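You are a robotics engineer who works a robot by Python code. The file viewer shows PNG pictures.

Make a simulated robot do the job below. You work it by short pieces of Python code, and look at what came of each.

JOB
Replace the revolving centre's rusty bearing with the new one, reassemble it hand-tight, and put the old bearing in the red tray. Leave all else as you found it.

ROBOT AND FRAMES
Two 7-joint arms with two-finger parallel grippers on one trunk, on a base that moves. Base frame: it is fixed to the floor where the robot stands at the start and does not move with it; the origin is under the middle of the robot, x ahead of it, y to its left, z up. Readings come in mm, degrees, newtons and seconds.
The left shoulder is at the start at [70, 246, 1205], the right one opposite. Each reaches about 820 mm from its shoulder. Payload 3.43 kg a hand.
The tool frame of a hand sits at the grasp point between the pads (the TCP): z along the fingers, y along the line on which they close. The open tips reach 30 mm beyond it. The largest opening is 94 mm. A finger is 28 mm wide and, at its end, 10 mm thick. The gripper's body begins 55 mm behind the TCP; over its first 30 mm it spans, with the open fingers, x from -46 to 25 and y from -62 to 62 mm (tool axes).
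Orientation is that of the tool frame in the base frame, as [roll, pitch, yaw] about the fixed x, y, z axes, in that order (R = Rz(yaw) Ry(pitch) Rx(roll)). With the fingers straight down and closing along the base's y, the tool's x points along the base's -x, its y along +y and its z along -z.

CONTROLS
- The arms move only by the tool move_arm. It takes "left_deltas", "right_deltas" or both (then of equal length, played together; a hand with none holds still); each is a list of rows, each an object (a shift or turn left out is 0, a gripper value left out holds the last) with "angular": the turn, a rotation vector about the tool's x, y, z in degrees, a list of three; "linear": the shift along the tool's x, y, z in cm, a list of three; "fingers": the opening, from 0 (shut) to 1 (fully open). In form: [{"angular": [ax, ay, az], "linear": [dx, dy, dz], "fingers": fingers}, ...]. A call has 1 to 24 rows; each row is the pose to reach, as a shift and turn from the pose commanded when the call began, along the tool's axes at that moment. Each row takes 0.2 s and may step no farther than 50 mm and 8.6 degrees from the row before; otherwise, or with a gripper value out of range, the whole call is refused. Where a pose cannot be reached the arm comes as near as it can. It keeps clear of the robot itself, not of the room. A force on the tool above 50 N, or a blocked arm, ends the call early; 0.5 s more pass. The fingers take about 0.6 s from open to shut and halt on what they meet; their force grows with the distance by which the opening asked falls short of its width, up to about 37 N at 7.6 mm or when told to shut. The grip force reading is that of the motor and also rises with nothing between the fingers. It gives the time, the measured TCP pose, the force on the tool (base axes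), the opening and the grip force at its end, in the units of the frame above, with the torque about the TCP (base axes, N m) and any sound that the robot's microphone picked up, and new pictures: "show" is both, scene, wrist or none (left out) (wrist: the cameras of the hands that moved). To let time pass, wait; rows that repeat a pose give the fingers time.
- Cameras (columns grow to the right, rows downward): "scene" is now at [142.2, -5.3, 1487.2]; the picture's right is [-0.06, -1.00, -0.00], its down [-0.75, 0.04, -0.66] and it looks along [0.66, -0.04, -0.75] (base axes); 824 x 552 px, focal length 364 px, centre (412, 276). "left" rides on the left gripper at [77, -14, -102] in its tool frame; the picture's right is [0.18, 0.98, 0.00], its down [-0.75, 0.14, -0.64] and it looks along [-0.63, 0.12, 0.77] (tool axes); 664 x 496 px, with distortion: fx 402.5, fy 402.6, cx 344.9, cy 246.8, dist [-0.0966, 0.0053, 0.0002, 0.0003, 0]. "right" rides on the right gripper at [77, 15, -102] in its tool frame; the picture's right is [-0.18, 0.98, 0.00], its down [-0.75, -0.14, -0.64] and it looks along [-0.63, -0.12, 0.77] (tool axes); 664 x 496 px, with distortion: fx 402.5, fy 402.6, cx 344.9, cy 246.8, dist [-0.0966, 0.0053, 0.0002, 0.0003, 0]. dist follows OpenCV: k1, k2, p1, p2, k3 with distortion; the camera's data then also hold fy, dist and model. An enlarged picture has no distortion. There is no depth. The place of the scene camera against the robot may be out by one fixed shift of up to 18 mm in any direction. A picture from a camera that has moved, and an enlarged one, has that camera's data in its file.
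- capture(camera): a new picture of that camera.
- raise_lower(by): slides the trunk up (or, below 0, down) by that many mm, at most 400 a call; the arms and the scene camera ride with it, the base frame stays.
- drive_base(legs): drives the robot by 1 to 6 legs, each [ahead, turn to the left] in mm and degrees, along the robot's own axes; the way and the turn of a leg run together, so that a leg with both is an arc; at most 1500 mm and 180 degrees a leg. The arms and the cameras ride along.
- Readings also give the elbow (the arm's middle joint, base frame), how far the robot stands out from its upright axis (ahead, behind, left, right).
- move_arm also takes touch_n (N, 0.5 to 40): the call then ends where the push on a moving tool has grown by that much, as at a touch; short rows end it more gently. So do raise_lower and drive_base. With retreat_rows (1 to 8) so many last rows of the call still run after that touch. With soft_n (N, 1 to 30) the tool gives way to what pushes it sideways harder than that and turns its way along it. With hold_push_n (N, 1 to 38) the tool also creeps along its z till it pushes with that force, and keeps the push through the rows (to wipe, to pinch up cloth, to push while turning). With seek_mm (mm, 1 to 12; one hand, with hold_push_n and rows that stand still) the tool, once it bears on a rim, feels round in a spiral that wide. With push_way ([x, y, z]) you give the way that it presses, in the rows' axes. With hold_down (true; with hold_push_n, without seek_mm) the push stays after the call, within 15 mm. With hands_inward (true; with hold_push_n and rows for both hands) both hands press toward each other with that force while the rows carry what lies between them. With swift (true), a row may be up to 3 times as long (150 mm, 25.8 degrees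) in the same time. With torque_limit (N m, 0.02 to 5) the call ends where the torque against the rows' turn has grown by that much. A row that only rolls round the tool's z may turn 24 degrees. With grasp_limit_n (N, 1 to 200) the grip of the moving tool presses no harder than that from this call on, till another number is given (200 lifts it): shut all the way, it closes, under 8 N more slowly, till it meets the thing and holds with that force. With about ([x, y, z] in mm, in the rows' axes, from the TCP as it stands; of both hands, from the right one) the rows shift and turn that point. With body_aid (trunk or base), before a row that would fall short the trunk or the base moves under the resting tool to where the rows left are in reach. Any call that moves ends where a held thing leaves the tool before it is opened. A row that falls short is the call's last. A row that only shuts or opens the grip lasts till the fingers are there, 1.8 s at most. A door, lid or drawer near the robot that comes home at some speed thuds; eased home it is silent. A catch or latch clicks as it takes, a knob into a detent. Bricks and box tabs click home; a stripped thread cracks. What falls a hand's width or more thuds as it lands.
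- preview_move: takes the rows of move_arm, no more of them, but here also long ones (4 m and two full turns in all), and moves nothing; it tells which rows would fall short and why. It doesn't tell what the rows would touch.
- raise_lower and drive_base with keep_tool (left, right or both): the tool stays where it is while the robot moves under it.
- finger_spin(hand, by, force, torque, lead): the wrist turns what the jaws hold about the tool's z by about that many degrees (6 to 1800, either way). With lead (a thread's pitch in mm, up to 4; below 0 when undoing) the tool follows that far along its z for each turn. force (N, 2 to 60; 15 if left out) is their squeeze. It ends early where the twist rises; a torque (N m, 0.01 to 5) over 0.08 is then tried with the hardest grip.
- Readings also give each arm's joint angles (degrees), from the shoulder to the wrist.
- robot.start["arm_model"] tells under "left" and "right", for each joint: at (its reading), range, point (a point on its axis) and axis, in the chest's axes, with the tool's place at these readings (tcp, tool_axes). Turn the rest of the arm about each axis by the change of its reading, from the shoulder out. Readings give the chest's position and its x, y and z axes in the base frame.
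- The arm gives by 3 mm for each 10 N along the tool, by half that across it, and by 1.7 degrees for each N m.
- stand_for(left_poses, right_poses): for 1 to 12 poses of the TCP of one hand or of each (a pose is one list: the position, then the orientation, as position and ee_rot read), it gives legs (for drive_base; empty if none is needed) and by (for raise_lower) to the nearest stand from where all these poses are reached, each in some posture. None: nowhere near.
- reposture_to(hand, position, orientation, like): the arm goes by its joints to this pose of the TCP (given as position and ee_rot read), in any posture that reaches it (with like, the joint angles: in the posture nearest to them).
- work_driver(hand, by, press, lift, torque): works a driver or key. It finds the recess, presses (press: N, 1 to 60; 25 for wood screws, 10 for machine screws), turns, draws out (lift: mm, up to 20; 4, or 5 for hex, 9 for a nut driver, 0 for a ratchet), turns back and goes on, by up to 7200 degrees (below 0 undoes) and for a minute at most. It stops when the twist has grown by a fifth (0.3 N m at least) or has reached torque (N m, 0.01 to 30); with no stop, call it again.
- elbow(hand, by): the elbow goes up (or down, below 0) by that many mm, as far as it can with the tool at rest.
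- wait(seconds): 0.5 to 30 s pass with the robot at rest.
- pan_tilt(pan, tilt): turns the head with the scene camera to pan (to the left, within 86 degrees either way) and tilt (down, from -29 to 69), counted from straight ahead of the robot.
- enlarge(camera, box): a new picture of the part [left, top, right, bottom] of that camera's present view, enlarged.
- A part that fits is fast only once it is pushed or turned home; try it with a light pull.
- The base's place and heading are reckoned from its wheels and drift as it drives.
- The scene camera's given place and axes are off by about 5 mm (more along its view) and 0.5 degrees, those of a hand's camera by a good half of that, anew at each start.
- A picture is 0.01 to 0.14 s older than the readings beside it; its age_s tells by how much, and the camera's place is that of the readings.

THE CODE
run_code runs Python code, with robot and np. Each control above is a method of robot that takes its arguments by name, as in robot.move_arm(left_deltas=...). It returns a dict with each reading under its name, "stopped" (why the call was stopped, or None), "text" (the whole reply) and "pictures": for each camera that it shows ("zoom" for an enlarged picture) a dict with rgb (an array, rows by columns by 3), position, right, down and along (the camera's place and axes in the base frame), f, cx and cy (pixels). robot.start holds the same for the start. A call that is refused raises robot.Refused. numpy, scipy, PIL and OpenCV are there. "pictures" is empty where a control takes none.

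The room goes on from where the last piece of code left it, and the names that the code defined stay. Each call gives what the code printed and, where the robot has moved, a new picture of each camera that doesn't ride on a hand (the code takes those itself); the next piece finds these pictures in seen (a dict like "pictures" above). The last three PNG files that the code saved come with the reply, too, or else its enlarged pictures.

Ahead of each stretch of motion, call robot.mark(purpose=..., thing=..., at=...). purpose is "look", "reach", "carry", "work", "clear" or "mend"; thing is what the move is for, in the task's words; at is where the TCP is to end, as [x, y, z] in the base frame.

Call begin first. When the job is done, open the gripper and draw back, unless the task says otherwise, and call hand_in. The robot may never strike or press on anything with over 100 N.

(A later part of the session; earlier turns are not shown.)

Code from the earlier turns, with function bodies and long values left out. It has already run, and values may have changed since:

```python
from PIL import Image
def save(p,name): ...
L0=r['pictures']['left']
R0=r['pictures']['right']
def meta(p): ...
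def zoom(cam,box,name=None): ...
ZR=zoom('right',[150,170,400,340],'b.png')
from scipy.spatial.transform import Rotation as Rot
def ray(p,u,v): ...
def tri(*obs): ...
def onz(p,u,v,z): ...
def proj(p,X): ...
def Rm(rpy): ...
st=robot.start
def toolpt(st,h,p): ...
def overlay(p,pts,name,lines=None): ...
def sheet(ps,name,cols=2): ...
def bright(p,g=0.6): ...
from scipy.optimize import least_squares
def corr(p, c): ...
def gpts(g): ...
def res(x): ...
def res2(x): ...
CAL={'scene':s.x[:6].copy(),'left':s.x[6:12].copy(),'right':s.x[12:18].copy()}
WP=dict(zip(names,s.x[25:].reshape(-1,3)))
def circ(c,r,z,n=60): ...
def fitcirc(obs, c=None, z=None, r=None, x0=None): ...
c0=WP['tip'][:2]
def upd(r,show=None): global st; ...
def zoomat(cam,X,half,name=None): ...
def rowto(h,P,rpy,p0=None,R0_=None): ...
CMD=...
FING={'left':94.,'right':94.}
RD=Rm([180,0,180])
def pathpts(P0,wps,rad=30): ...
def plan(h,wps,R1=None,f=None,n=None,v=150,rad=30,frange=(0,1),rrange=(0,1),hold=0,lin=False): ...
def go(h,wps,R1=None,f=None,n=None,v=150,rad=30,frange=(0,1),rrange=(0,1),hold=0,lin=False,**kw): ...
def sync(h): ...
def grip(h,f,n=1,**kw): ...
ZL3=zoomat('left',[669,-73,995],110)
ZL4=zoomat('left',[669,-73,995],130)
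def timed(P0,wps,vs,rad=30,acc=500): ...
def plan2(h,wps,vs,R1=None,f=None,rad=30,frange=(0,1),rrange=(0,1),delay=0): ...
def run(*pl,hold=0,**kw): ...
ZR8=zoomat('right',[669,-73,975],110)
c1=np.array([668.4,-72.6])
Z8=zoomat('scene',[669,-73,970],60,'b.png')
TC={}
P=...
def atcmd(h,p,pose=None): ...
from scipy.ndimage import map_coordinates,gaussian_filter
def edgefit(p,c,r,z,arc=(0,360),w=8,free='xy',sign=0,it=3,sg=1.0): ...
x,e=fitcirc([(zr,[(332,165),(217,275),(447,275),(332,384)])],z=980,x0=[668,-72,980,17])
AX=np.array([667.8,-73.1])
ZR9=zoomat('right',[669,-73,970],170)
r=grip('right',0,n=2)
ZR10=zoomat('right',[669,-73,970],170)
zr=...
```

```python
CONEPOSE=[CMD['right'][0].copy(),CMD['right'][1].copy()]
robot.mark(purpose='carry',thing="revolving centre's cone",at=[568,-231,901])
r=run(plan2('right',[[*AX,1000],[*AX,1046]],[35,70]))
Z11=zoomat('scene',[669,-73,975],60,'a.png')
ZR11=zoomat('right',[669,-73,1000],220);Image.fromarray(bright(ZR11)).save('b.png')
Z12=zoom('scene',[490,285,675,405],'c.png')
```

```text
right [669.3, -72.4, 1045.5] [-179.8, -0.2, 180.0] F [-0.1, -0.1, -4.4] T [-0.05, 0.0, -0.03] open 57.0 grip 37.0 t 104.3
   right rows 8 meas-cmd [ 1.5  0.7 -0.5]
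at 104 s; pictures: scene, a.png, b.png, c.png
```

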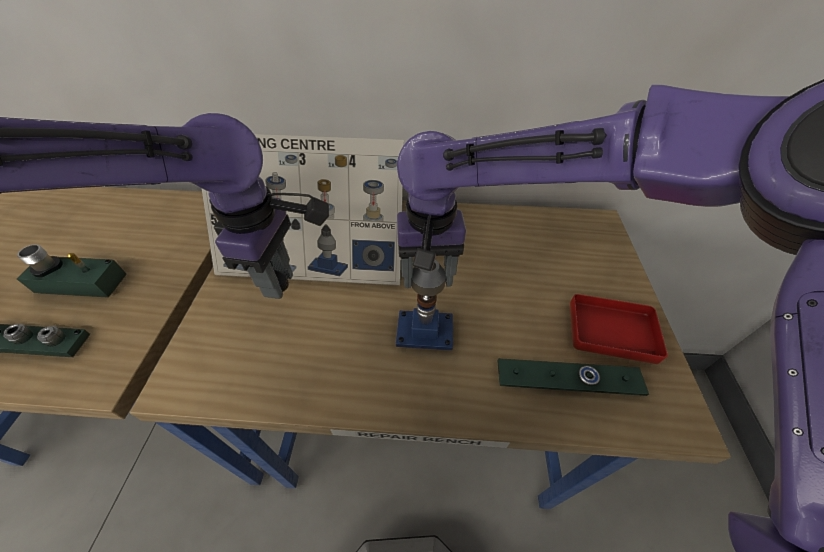

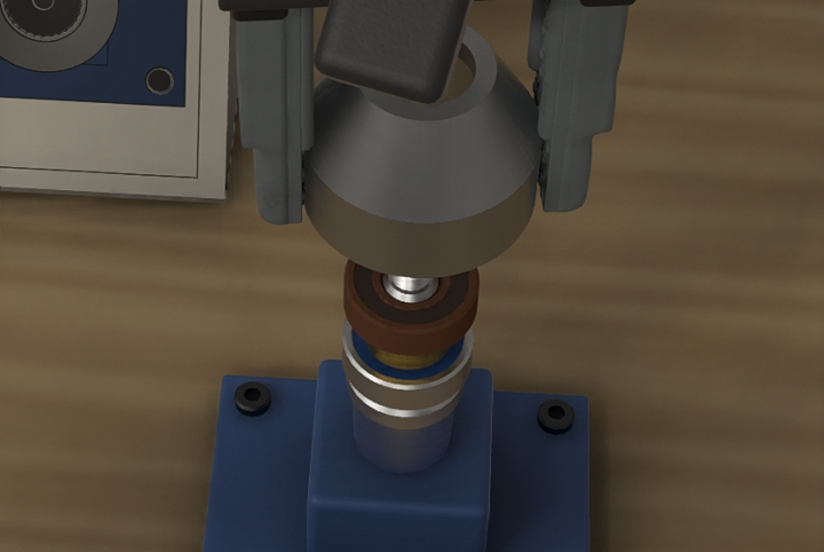

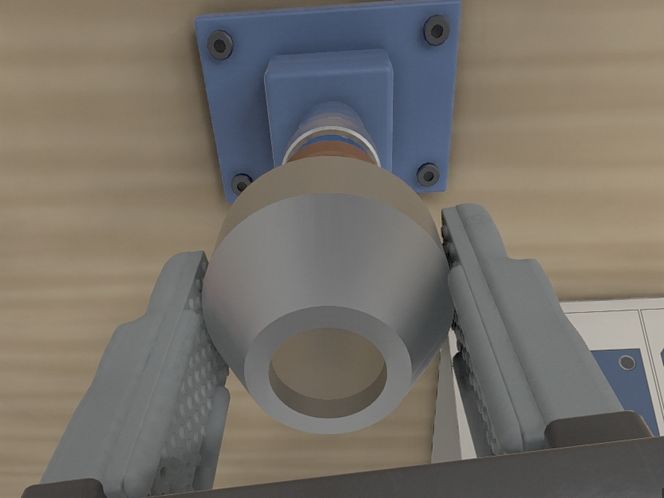

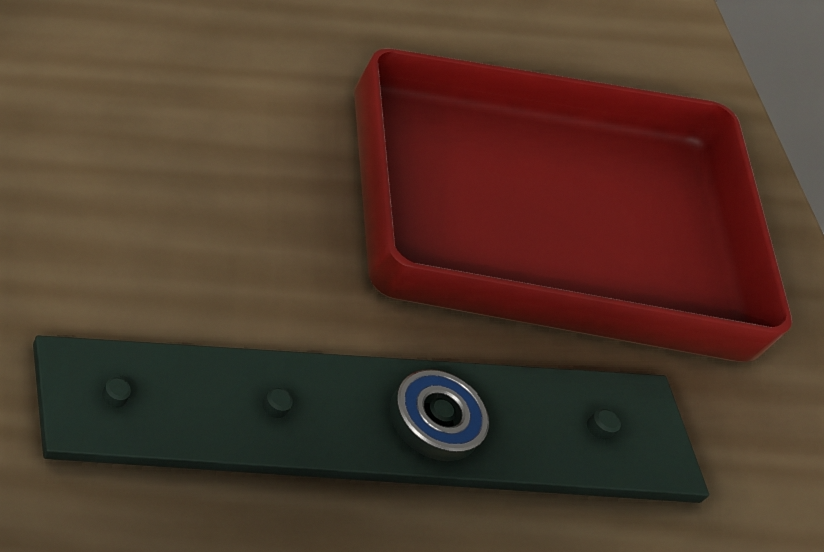

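```python
z=corr(Z12,CAL['scene'])
print('pegs',[onz(z,u,v,874.5) for u,v in [(118,388),(279,400),(442,410),(607,421)]])
print('tray rim',[onz(z,u,v,890) for u,v in [(378,48),(735,103),(793,328),(397,260)]],'floor',[onz(z,u,v,862) for u,v in [(375,295),(755,362),(700,142)]])
print('rim corner',tri((z,398,258),(corr(ZR,CAL['right']),318,297)))
PEG1=onz(z,118,388,874.5)[:2];PEG1=(PEG1+[568,-230.6])/2+[0,-0.7];print(PEG1)
r=run(plan2('right',[[*(AX+(PEG1-AX)*.45),1046],[*PEG1,975],[*PEG1,908]],[200,200,100],rad=45))
r=run(plan2('right',[[*PEG1,896]],[15]),touch_n=4)
Z13=zoomat('scene',[*PEG1,885],60,'a.png')
ZR13=zoomat('right',[*PEG1,885],220);Image.fromarray(bright(ZR13)).save('b.png')
Z14=zoomat('scene',[669,-73,965],50,'c.png')
```

```text
pegs [array([ 568.2, -230.7,  874.5]), array([ 559.3, -294.6,  874.5]), array([ 551.4, -358.9,  874.5]), array([ 543.1, -423.4,  874.5])]
tray rim [array([ 723.1, -388. ,  890. ]), array([ 683.1, -538.7,  890. ]), array([ 571.6, -506.8,  890. ]), array([ 611.7, -356.7,  890. ])] floor [array([ 610.9, -356.7,  862. ]), array([ 570.9, -505.3,  862. ]), array([ 681.2, -535.6,  862. ])]
rim corner (array([ 606.6, -351. ,  899.5]), [1.1, 1.1])
[ 568.1  -231.35]
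right [568.5, -230.9, 908.2] [-179.8, -0.2, 180.0] F [0.2, 0.0, -4.5] T [0.01, -0.04, 0.03] open 57.0 grip 37.4 t 106.7
   right rows 10 meas-cmd [0.4  0.45 0.2 ]
STOPPED: stopped in row 5 (right hand): the force on the tool changed by as much as was asked; the commanded pose now lies on the row's line, as far along as the tool got
right [569.5, -232.1, 900.8] [-179.8, -0.2, 180.0] F [0.3, -1.0, -4.3] T [-0.02, -0.01, -0.03] open 57.0 grip 37.5 t 108.4
   right rows 5 meas-cmd [ 1.4  -0.75  4.8 ]
at 108 s; pictures: scene, a.png, b.png, c.png
```

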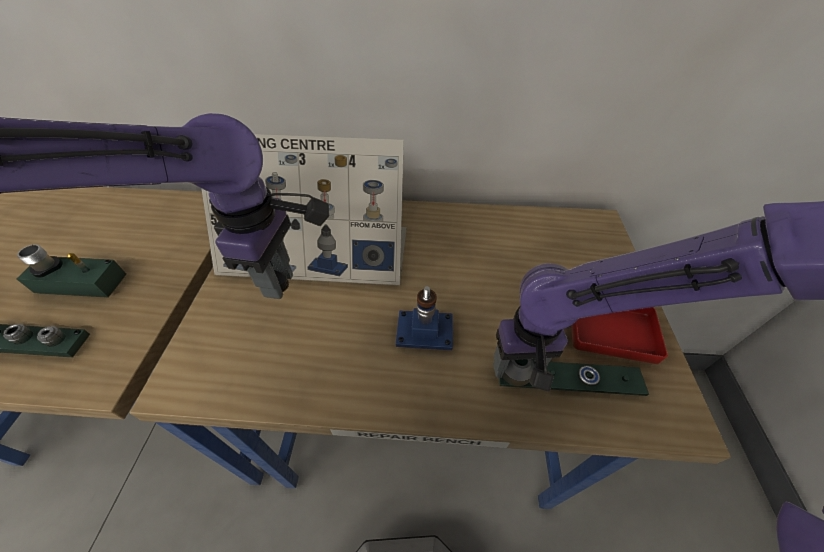

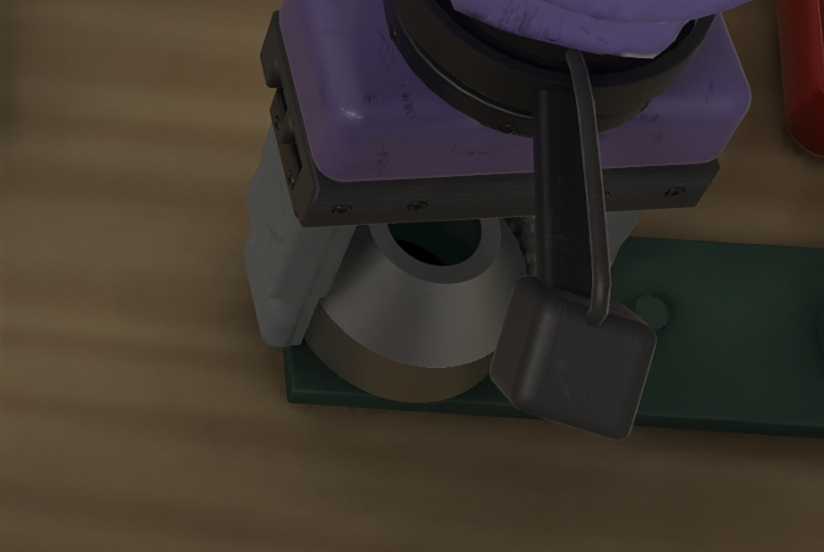

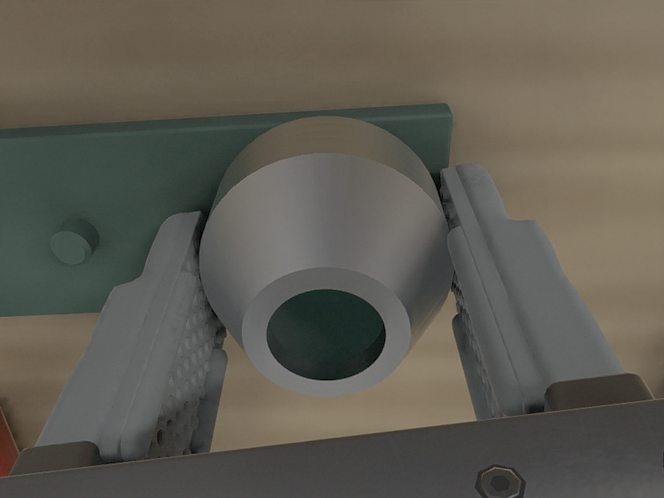

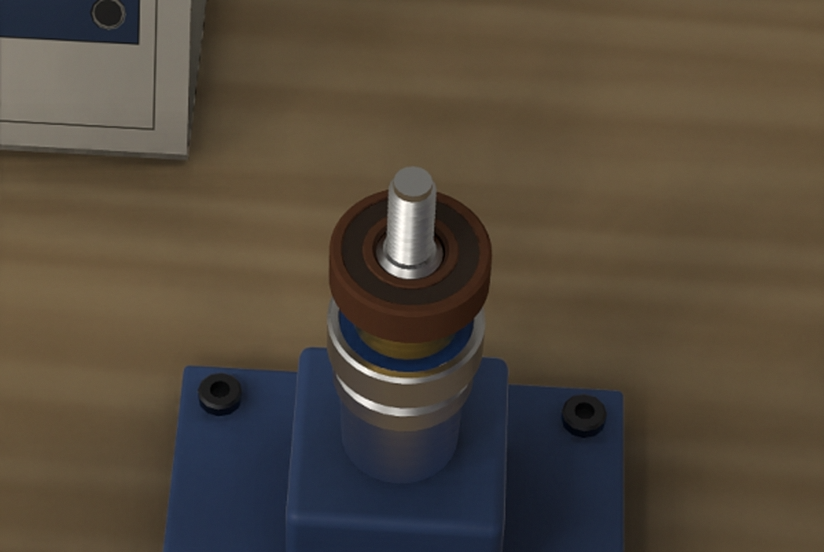

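```python
CMD['right']=[np.array([*PEG1,900.8]),RD.copy()]
z=corr(Z14,CAL['scene'])
sc=np.mean([onz(z,220,390,876.5)-(WP['sFL']+WP['sBR']-WP['sFR']),onz(z,584,411,876.5)-WP['sBR']],axis=0);print('frame shift',sc)
cs=c0+sc[:2]
print('rusty top',fitcirc([(z,[(330,252),(345,295),(408,320),(470,300),(492,257)])],c=cs,x0=[0,0,975,17]))
print('rusty bottom',fitcirc([(z,[(333,293),(365,332),(408,343),(455,332),(485,297)])],c=cs,x0=[0,0,965,17]))
print('lower top',fitcirc([(z,[(327,322),(360,372),(406,384),(452,373),(485,326)])],c=cs,x0=[0,0,950,17]))
print('stud top',fitcirc([(z,[(394,181),(413,195),(432,182),(413,167)])],c=cs,x0=[0,0,998,4]))
robot.mark(purpose='clear',thing="revolving centre's cone",at=[*PEG1,960])
r=upd(robot.move_arm(right_deltas=[{'linear':[0,0,.1]},{'linear':[0,0,.1],'fingers':70/94}]),'right')
CMD['right'][0][2]-=1;FING['right']=70;CONEPARK=CMD['right'][0].copy()
ZR15=zoomat('right',[*PEG1,885],220)
zr=atcmd('right',ZR15);CONETOP=edgefit(zr,PEG1+[-1.3,-.2],17,CONEPARK[2]+10.4,free='xyz',w=10);print(CONETOP,CONETOP[0][:3]-CONEPARK)
robot.mark(purpose='reach',thing="rusty bearing",at=[*AX,993])
AX=np.array([667.2,-73.15])
r=run(plan2('right',[[*PEG1,1000],[*(AX+(PEG1-AX)*.45),1045],[*AX,1042]],[170,200,160],f=50,rad=40,frange=(.35,.9)))
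ZR16=zoomat('right',[669,-73,978],110)
zr=atcmd('right',ZR16)
print('rusty',edgefit(zr,AX,17.5,975,free='xyz',w=12,arc=(-100,100)))
overlay(dict(zr,rgb=bright(zr)),[[*AX,998]],'a.png',[circ(AX,17.5,975),circ(AX,17.5,964),circ(AX,7.5,975)])
Z16=zoom('scene',[490,330,620,405],'b.png')
```

```text
frame shift [ 0.05  0.09 -0.21]
rusty top (array([669.04, -72.81, 972.8 ,  17.48]), np.float64(0.27))
rusty bottom (array([669.04, -72.81, 963.92,  16.99]), np.float64(0.12))
lower top (array([669.04, -72.81, 949.42,  17.5 ]), np.float64(0.21))
stud top (array([669.04, -72.81, 998.12,   3.87]), np.float64(0.22))
right [569.8, -231.3, 899.9] [-179.8, -0.2, 180.0] F [0.0, 0.2, -0.6] T [0.0, 0.0, -0.01] open 70.1 grip 0.1 t 109.0
(array([ 567.54, -231.95,  910.52,   17.  ]), 0.034) [-0.56 -0.6  10.72]
right [667.8, -71.7, 1041.0] [-179.9, -0.2, 179.9] F [-0.7, 0.8, -0.9] T [0.0, 0.0, 0.0] open 51.2 grip 0.1 t 111.6
   right rows 10 meas-cmd [ 0.6   1.45 -1.  ]
rusty (array([666.59, -73.23, 975.94,  17.5 ]), 0.028)
at 112 s; pictures: scene, a.png, b.png
```

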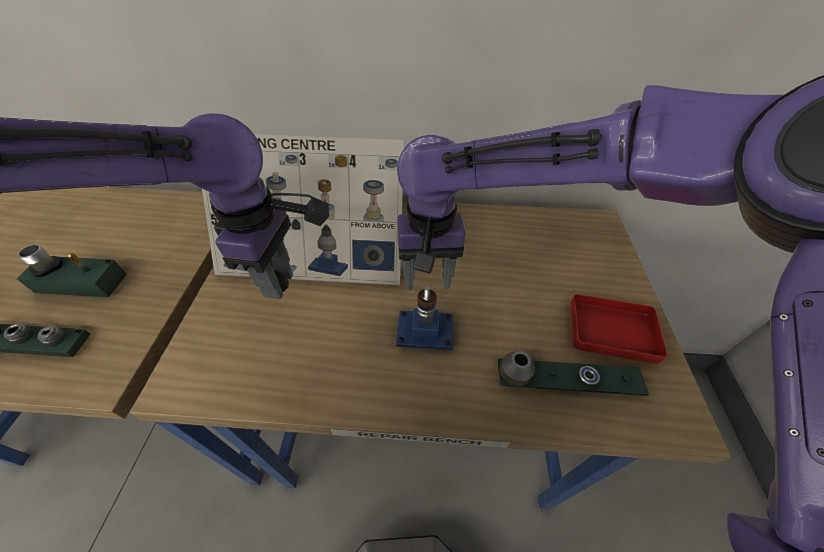

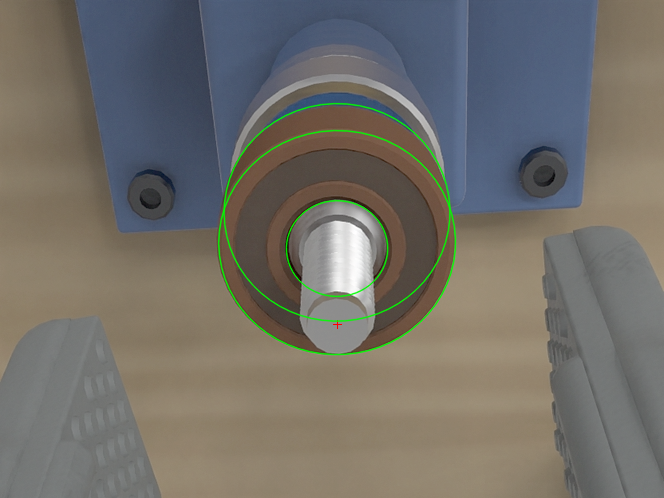

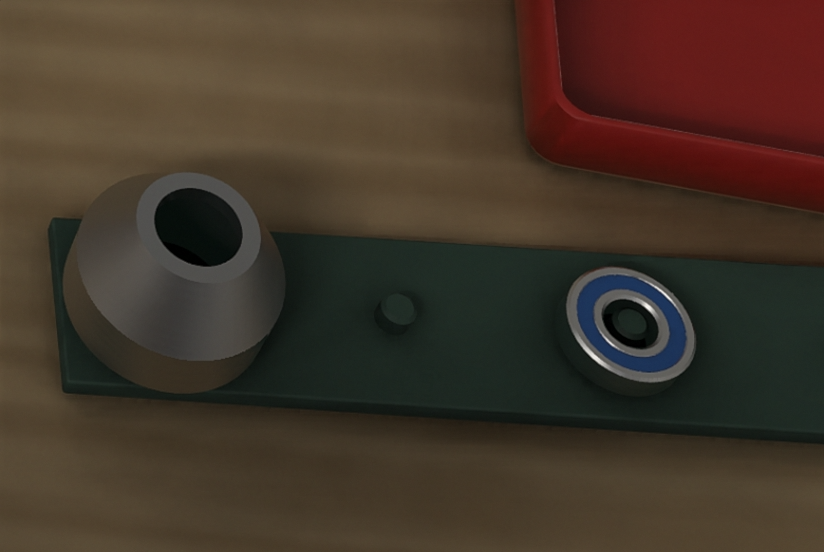

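```python
r=run(plan2('right',[[*AX,994.5]],[100],f=45))
ZR17=zoomat('right',[*AX,975],130)
r=grip('right',0,n=1);print(r.get('right_mean force'))
BOX=[200,120,470,322]
ZR18=zoom('right',BOX);BRGPOSE=[CMD['right'][0].copy(),CMD['right'][1].copy()];st18=st
for p in (ZR17,ZR18):
    zr=atcmd('right',p);print(edgefit(zr,AX,14.8,975,free='xyr',w=10,arc=(40,320)))
overlay(dict(zr,rgb=bright(zr)),[[*AX,998]],'a.png',[circ(AX,17.5,975),circ(AX,17.5,964),circ(AX,7.5,975)])
Z18=zoomat('scene',[669,-73,975],50,'b.png')
```

```text
right [668.7, -71.8, 992.6] [-179.9, -0.3, 179.7] F [-0.3, -0.1, -0.2] T [0.0, 0.02, 0.01] open 45.3 grip 0.0 t 113.0
   right rows 4 meas-cmd [ 1.5   1.35 -1.9 ]
right [669.2, -71.6, 992.4] [180.0, -0.2, 179.7] F [0.4, 1.2, -0.4] T [0.05, 0.0, 0.01] open 33.8 grip 36.9 t 113.7
[-0.01, 0.55, 0.23]
(array([666.88, -72.93, 975.  ,  15.02]), 0.052)
(array([666.73, -73.29, 975.  ,  15.06]), 0.045)
at 114 s; pictures: scene, a.png, b.png
```

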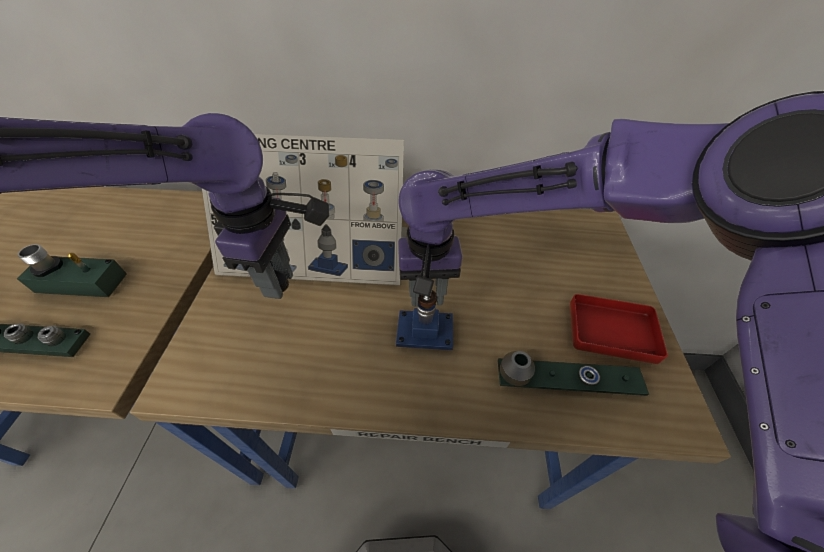

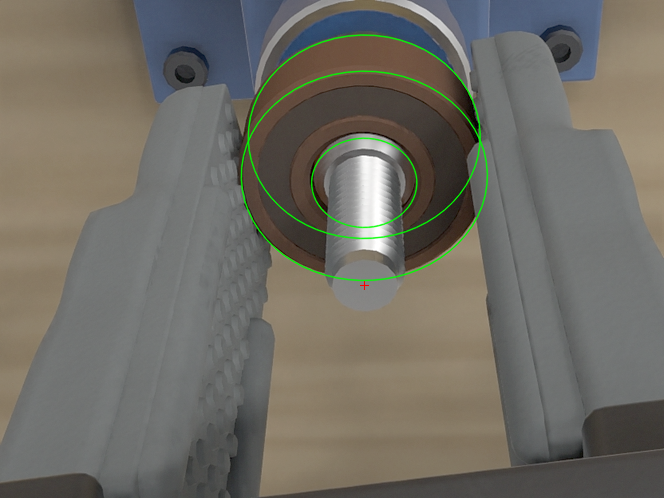

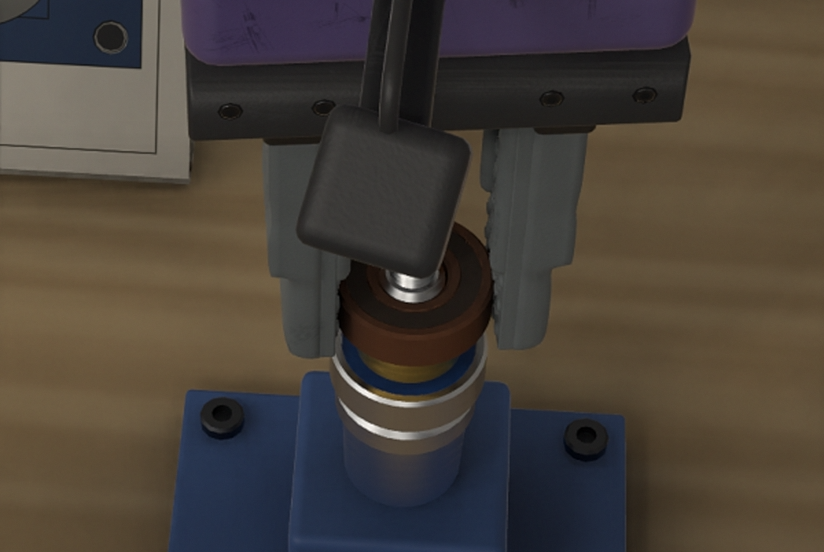

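```python
TR=np.array([647,-440.])
robot.mark(purpose='carry',thing="rusty bearing (to the red tray)",at=[*TR,895])
r=run(plan2('right',[[*AX,1010],[*AX,1058],[*TR,1000],[*TR,903]],[30,90,230,130],rad=[5,18,55]))
ZR19=zoom('right',BOX);Image.fromarray(bright(robot.capture(camera='right')['pictures']['right'])).save('a.png')
if not r['stopped'] and r['right_opening']>30:
    r=run(plan2('right',[[*TR,888]],[15]),touch_n=3)
    CMD['right']=[np.array([*TR,r['right_position'][2]+.5]),RD.copy()]
Z19=zoomat('scene',[669,-73,965],50,'b.png')
Image.fromarray(bright(robot.capture(camera='right')['pictures']['right'])).save('c.png')
```

```text
right [646.4, -439.6, 902.4] [180.0, -0.2, 179.7] F [-1.1, -1.2, -0.9] T [0.03, -0.02, 0.02] open 33.8 grip 36.5 t 118.0
   right rows 18 meas-cmd [-0.6  0.4 -0.6]
STOPPED: stopped in row 6 (right hand): the force on the tool changed by as much as was asked; the commanded pose now lies on the row's line, as far along as the tool got
right [647.0, -440.5, 893.2] [180.0, -0.2, 179.7] F [-0.4, 0.9, 0.6] T [0.01, 0.02, 0.0] open 33.8 grip 36.6 t 119.7
   right rows 6 meas-cmd [ 0.  -0.5  5.2]
at 120 s; pictures: scene, a.png, b.png, c.png
```

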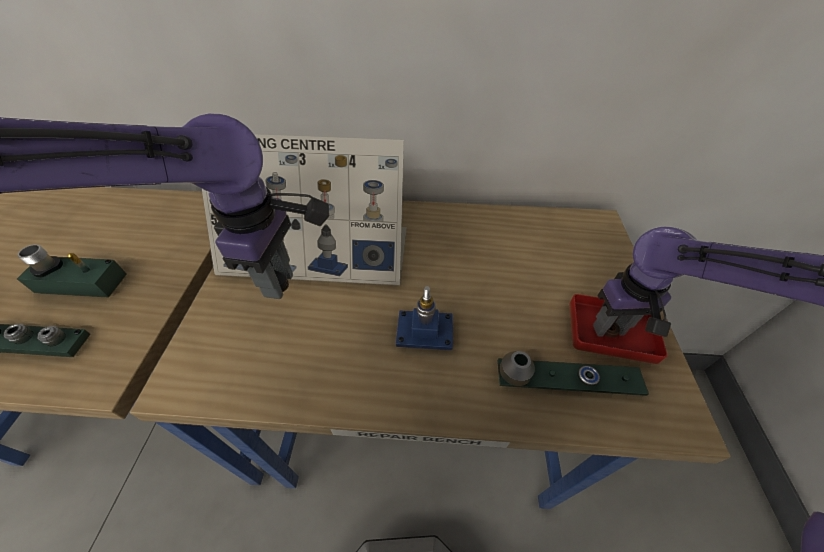

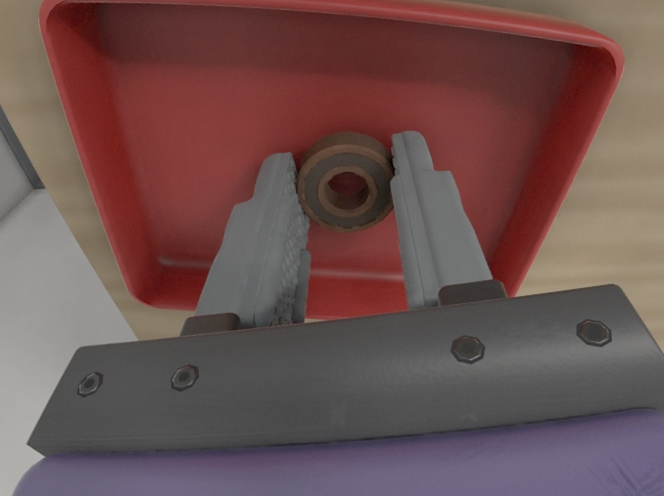

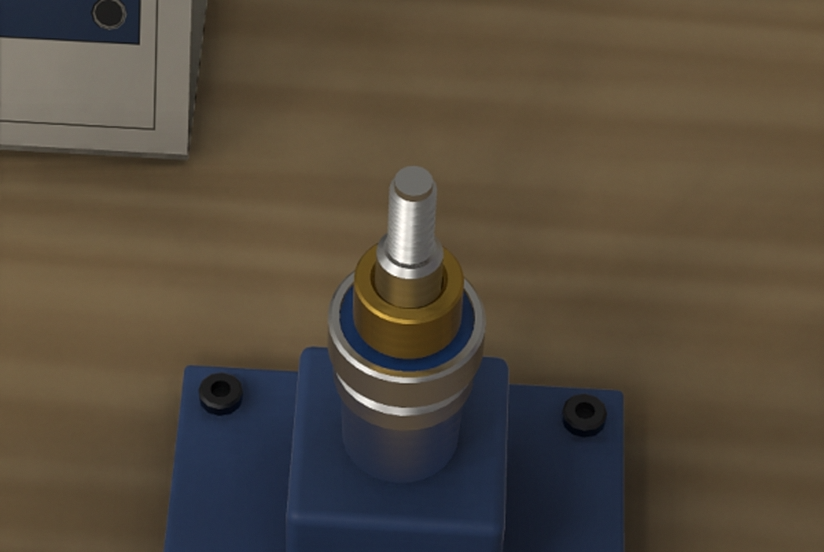

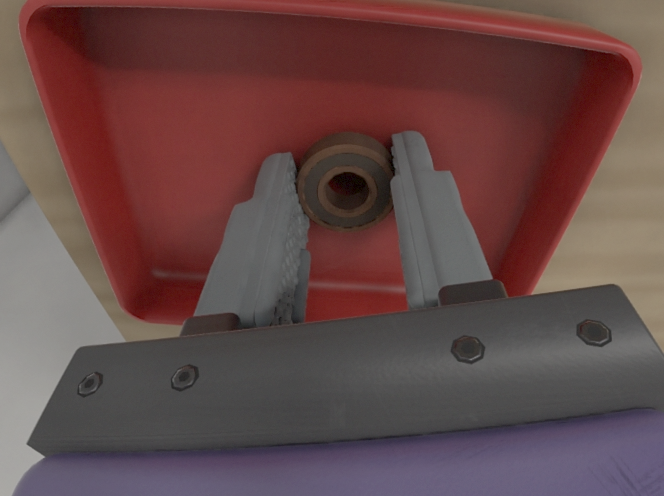

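```python
robot.mark(purpose='clear',thing="rusty bearing",at=[*TR,955])
r=grip('right',48);FING['right']=48
NB=np.array([550.3,-358.0])
robot.mark(purpose='reach',thing="new bearing",at=[*NB,899])
r=run(plan2('right',[[*TR,965],[*NB,965],[*NB,920]],[150,180,120],rad=30))
ZR20=zoomat('right',[*NB,878],110)
zr=atcmd('right',ZR20)
x,e=edgefit(zr,NB,15,878.3,free='xyr',w=14,sign=1);print(x,e)
overlay(dict(zr,rgb=bright(zr)),[],'a.png',[circ(x,17.5,878.3),circ(x,17.5,867.3),circ(x,7.5,878.3),circ(x,15,878.3)])
```

```text
right [647.2, -440.5, 893.2] [180.0, -0.2, 179.7] F [-1.3, -0.4, 0.6] T [-0.03, 0.01, -0.01] open 48.6 grip 0.0 t 120.3
right [550.9, -359.4, 920.2] [180.0, -0.2, 179.6] F [0.1, -0.5, 0.5] T [-0.01, 0.04, -0.01] open 48.9 grip 0.0 t 122.6
   right rows 9 meas-cmd [ 0.6 -1.4  0.2]
[ 551.92 -358.19  878.3    14.19] 0.34
at 123 s; pictures: scene, a.png
```

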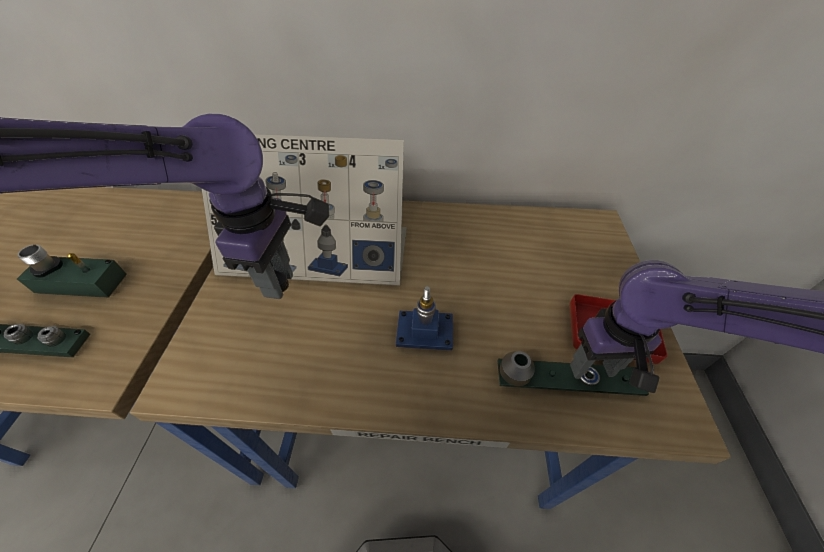

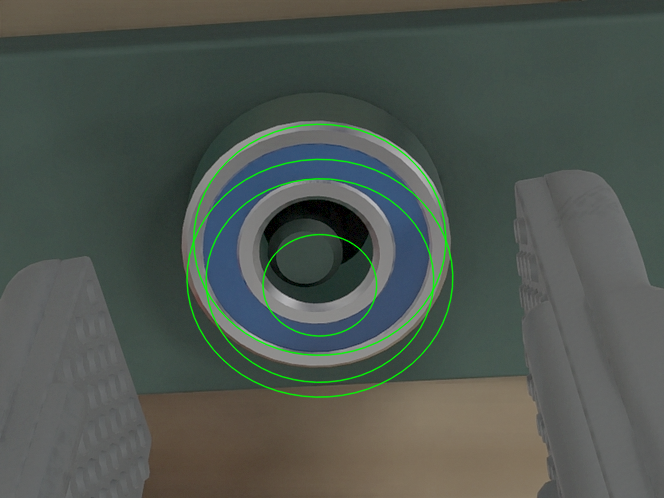

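```python
x,e=fitcirc([(zr,[(316,144),(203,245),(430,245),(316,352)])],z=878.3,x0=[548,-358,878,15]);print(x,e)
x,e=edgefit(zr,x[:2],15,878.3,free='xyr',w=5,sign=1);print(x,e)
print(edgefit(zr,x[:2],15.04,878.3,free='xyz',w=5,sign=1))
zo=atcmd('right',ZR19,BRGPOSE);print('old in hand',edgefit(zo,[666.7,-73.3],15,975,free='xyr',w=5,arc=(110,250)),edgefit(zo,[666.7,-73.3],15,975,free='xyr',w=5),edgefit(zo,[666.7,-73.3],10.3,975,free='xyr',w=5))
print(edgefit(zr,x[:2],10.3,878.3,free='xyr',w=5))
overlay(dict(zr,rgb=bright(zr)),[],'a.png',[circ(x,17.5,878.3),circ(x,17.5,867.3),circ(x,7.5,878.3),circ(x,15,878.3)])
```

```text
[ 547.3  -357.73  878.3    14.71] 0.04
[ 547.17 -357.78  878.3    14.76] 0.062
(array([ 548.55, -358.03,  875.61,   15.04]), 0.062)
old in hand (array([666.69, -73.32, 975.  ,  15.01]), 0.042) (array([666.78, -73.31, 975.  ,  15.07]), 0.076) (array([666.84, -73.27, 975.  ,  10.39]), 0.116)
(array([ 547.18, -357.8 ,  878.3 ,   10.2 ]), 0.038)
at 123 s; pictures: a.png
```

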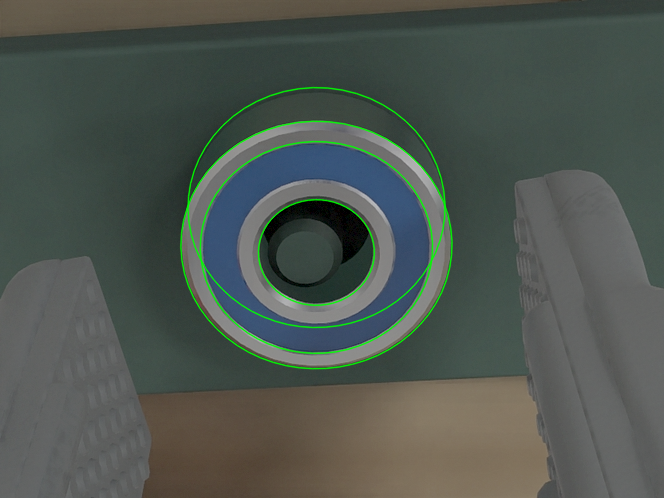

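```python
NB=np.array([548.6,-357.8])
r=run(plan2('right',[[*NB,898.3]],[60],f=44))
r=grip('right',0,n=1)
ZR21=zoom('right',BOX)
zn=atcmd('right',ZR21,BRGPOSE)
overlay(dict(zn,rgb=bright(zn)),[],'a.png',[circ([666.75,-73.3],r_,975) for r_ in (17.5,15.05,10.35)])
print(edgefit(zn,[665.5,-73.2],14.8,975,free='xyr',w=7,sign=1))
```

```text
right [549.8, -357.2, 898.0] [180.0, -0.2, 179.6] F [0.1, -0.4, 0.5] T [0.0, -0.01, -0.02] open 45.7 grip 0.0 t 123.8
   right rows 3 meas-cmd [ 1.2  0.6 -0.3]
right [550.0, -357.0, 897.8] [180.0, -0.2, 179.6] F [-0.6, -0.2, 1.1] T [-0.01, -0.02, 0.01] open 33.5 grip 36.8 t 124.3
(array([666.04, -73.18, 975.  ,  15.75]), 0.149)
at 124 s; pictures: scene, a.png
```

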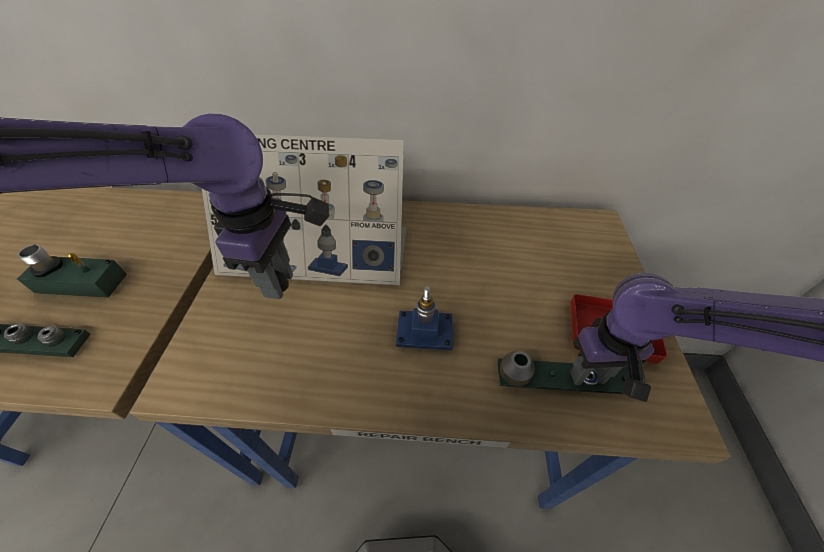

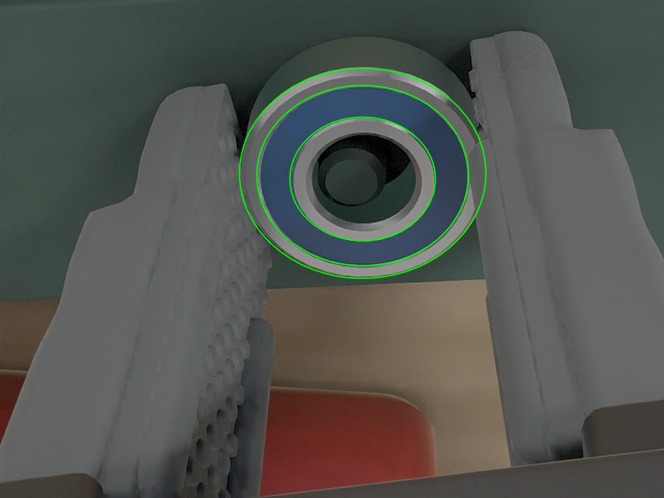

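```python
robot.mark(purpose='carry',thing="new bearing (onto the spindle)",at=[*AX,995])
A2=AX+[-0.6,0]
r=run(plan2('right',[[*NB,915],[*NB,985],[*(A2+(NB-A2)*.3),1050],[*A2,1050],[*A2,1036]],[60,170,220,170,60],rad=[5,45,45,12]))
ZR22=zoom('right',BOX);ZR22b=zoom('right',[200,40,480,250])
zn=atcmd('right',ZR22,BRGPOSE)
def blue(p):
    im=p['rgb'].astype(float);b=np.clip((im[...,2]-im[...,0])/(im.sum(2)+10)*600+60,0,255).astype(np.uint8);return dict(p,rgb=np.dstack([b]*3))
print('new',edgefit(blue(zn),[666.7,-73.3],15,975,free='xyr',w=5),edgefit(blue(zn),[666.7,-73.3],10.3,975,free='xyr',w=5))
zr=atcmd('right',ZR22b);z16=atcmd('right',ZR16,[np.array([*AX,1042]),RD]);z18=atcmd('right',ZR18,BRGPOSE)
S16=[onz(z16,150,198,876.5),onz(z16,544,175,876.5)];print(S16,[onz(z18,185,72,876.5),onz(z18,558,51,876.5)])
overlay(dict(zr,rgb=bright(zr)),S16,'a.png',[circ([666.9,-73.2],17.5,949.4),circ([666.9,-73.2],12,963.5)])
Z22=zoomat('scene',[669,-73,990],50,'b.png')
```

```text
right [666.5, -71.8, 1034.5] [180.0, -0.3, 179.6] F [-0.2, -0.5, -0.1] T [-0.01, -0.01, -0.01] open 33.5 grip 36.9 t 127.6
   right rows 14 meas-cmd [-0.1   1.35 -1.5 ]
new (array([666.78, -73.13, 975.  ,  14.77]), 0.041) (array([666.84, -73.15, 975.  ,  10.3 ]), 0.076)
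[array([ 691.6, -121.2,  876.5]), array([702.8, -31.8, 876.5])] [array([ 690.5, -121.2,  876.5]), array([701.6, -32.4, 876.5])]
at 128 s; pictures: scene, a.png, b.png
```

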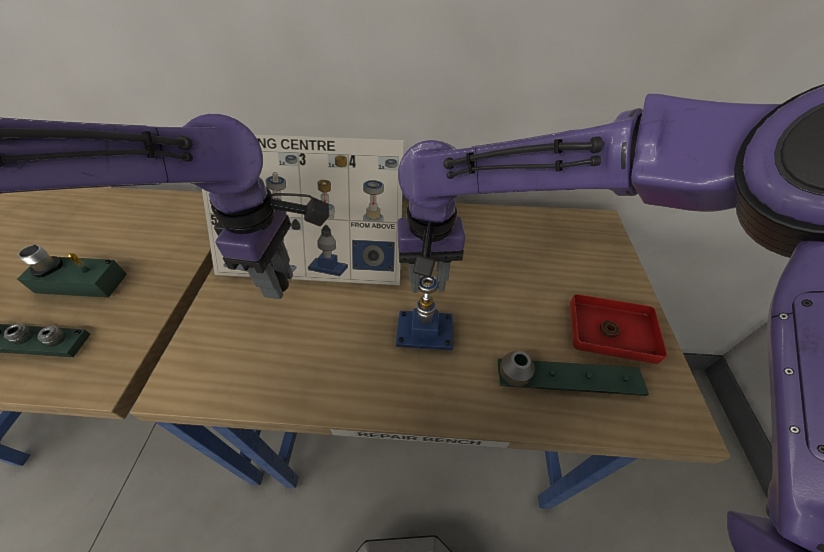

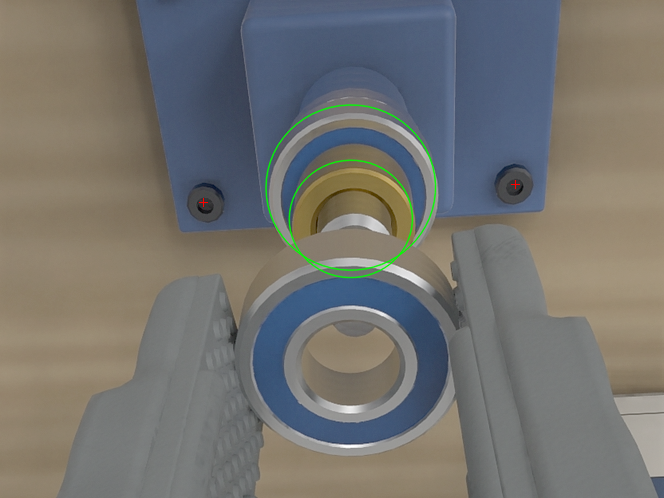

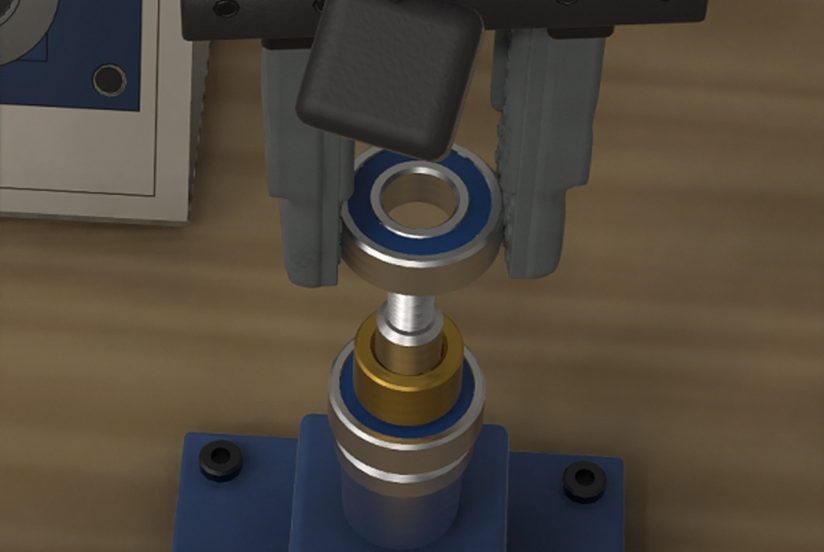

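```python
A2=np.array([666.8,-73.15])
r=run(plan2('right',[[*A2,1020],[*A2,991]],[25,20],rad=3),touch_n=8)
print(r['text'].split('\n')[-1])
CMD['right']=[np.array([*A2,r['right_position'][2]+1.5]),RD.copy()]
ZR23=zoom('right',BOX)
sheet([bright(ZR18),bright(ZR23)],'a.png')
Z23=zoomat('scene',[669,-73,975],50);sheet([Z18,Z23],'b.png')
```

```text
STOPPED: stopped in row 11 (right hand): the force on the tool changed by as much as was asked; the commanded pose now lies on the row's line, as far along as the tool got
right [668.4, -73.1, 994.5] [180.0, -0.2, 179.6] F [-0.6, -0.5, 0.3] T [-0.01, -0.02, 0.01] open 33.5 grip 37.5 t 130.8
   right rows 11 meas-cmd [1.6  0.05 3.5 ]
stopped in row 11 (right hand): the force on the tool changed by as much as was asked; the commanded pose now lies on the row's line, as far along as the tool got
at 131 s; pictures: scene, a.png, b.png
```

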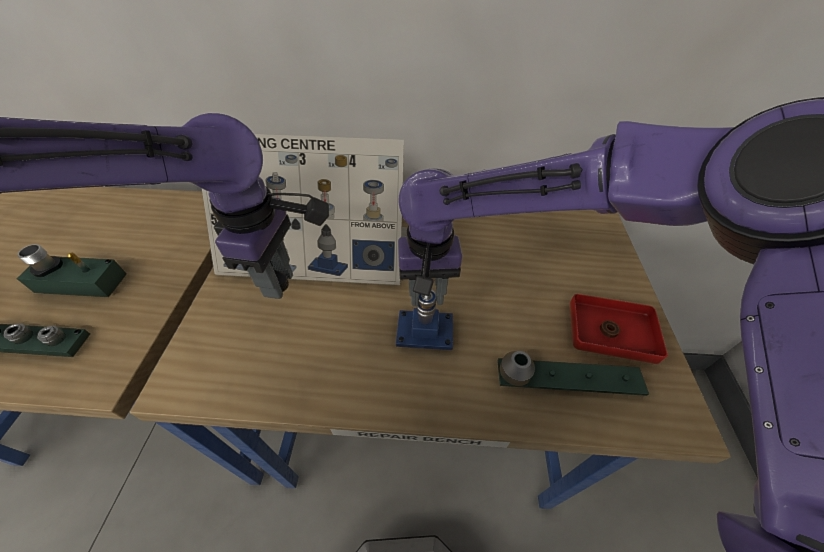

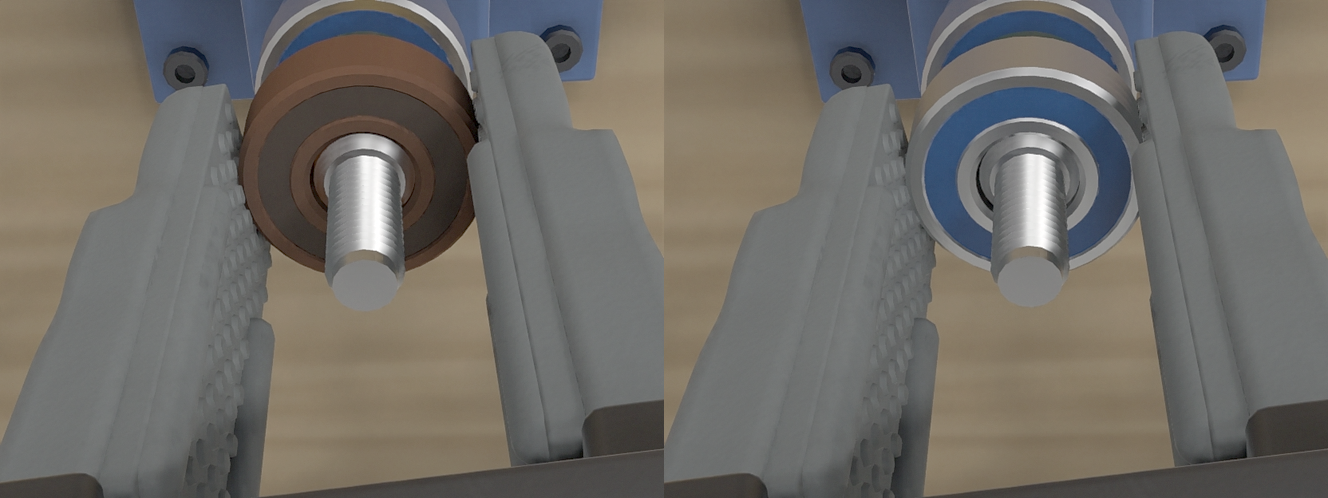

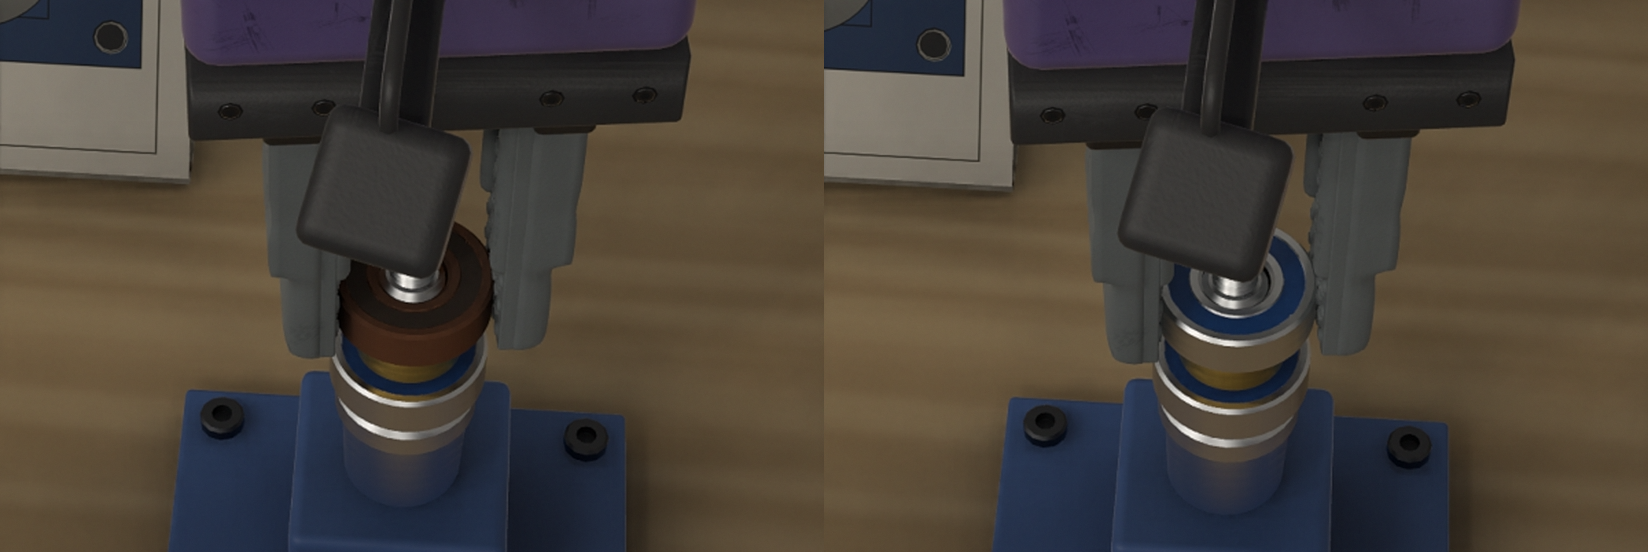

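```python
CMD['right'][0][2]=995.5
robot.mark(purpose='clear',thing="new bearing",at=[*A2,1045])
r=grip('right',47);FING['right']=47
robot.mark(purpose='reach',thing="revolving centre's cone",at=[*PEG1,900.5])
r=run(plan2('right',[[*A2,1055],[*(A2+(PEG1-A2)*.6),1040],[*PEG1,985],[*PEG1,901]],[130,200,200,110],f=74,rad=[22,40,35],frange=(.12,.5)))
ZR24=zoomat('right',[*PEG1,885],220)
zr=atcmd('right',ZR24);x=edgefit(zr,PEG1+[-.6,-.6],17,910.5,free='xyz',w=10);print(x,x[0][:3]-CMD['right'][0])
sheet([bright(ZR15),bright(ZR24)],'a.png')
Z24=zoomat('scene',[669,-73,965],50);sheet([Z14,Z24],'b.png')
```

```text
right [668.7, -73.0, 994.2] [180.0, -0.2, 179.6] F [-0.4, 0.0, 0.5] T [-0.02, 0.03, -0.01] open 46.6 grip 0.0 t 131.3
right [569.2, -231.8, 901.7] [180.0, -0.1, 179.7] F [0.1, -0.2, -1.0] T [0.0, -0.02, 0.02] open 73.4 grip 0.0 t 134.4
   right rows 13 meas-cmd [ 1.1  -0.45  0.7 ]
(array([ 567.83, -230.6 ,  909.86,   17.  ]), 0.036) [-0.27  0.75  8.86]
at 134 s; pictures: scene, a.png, b.png
```

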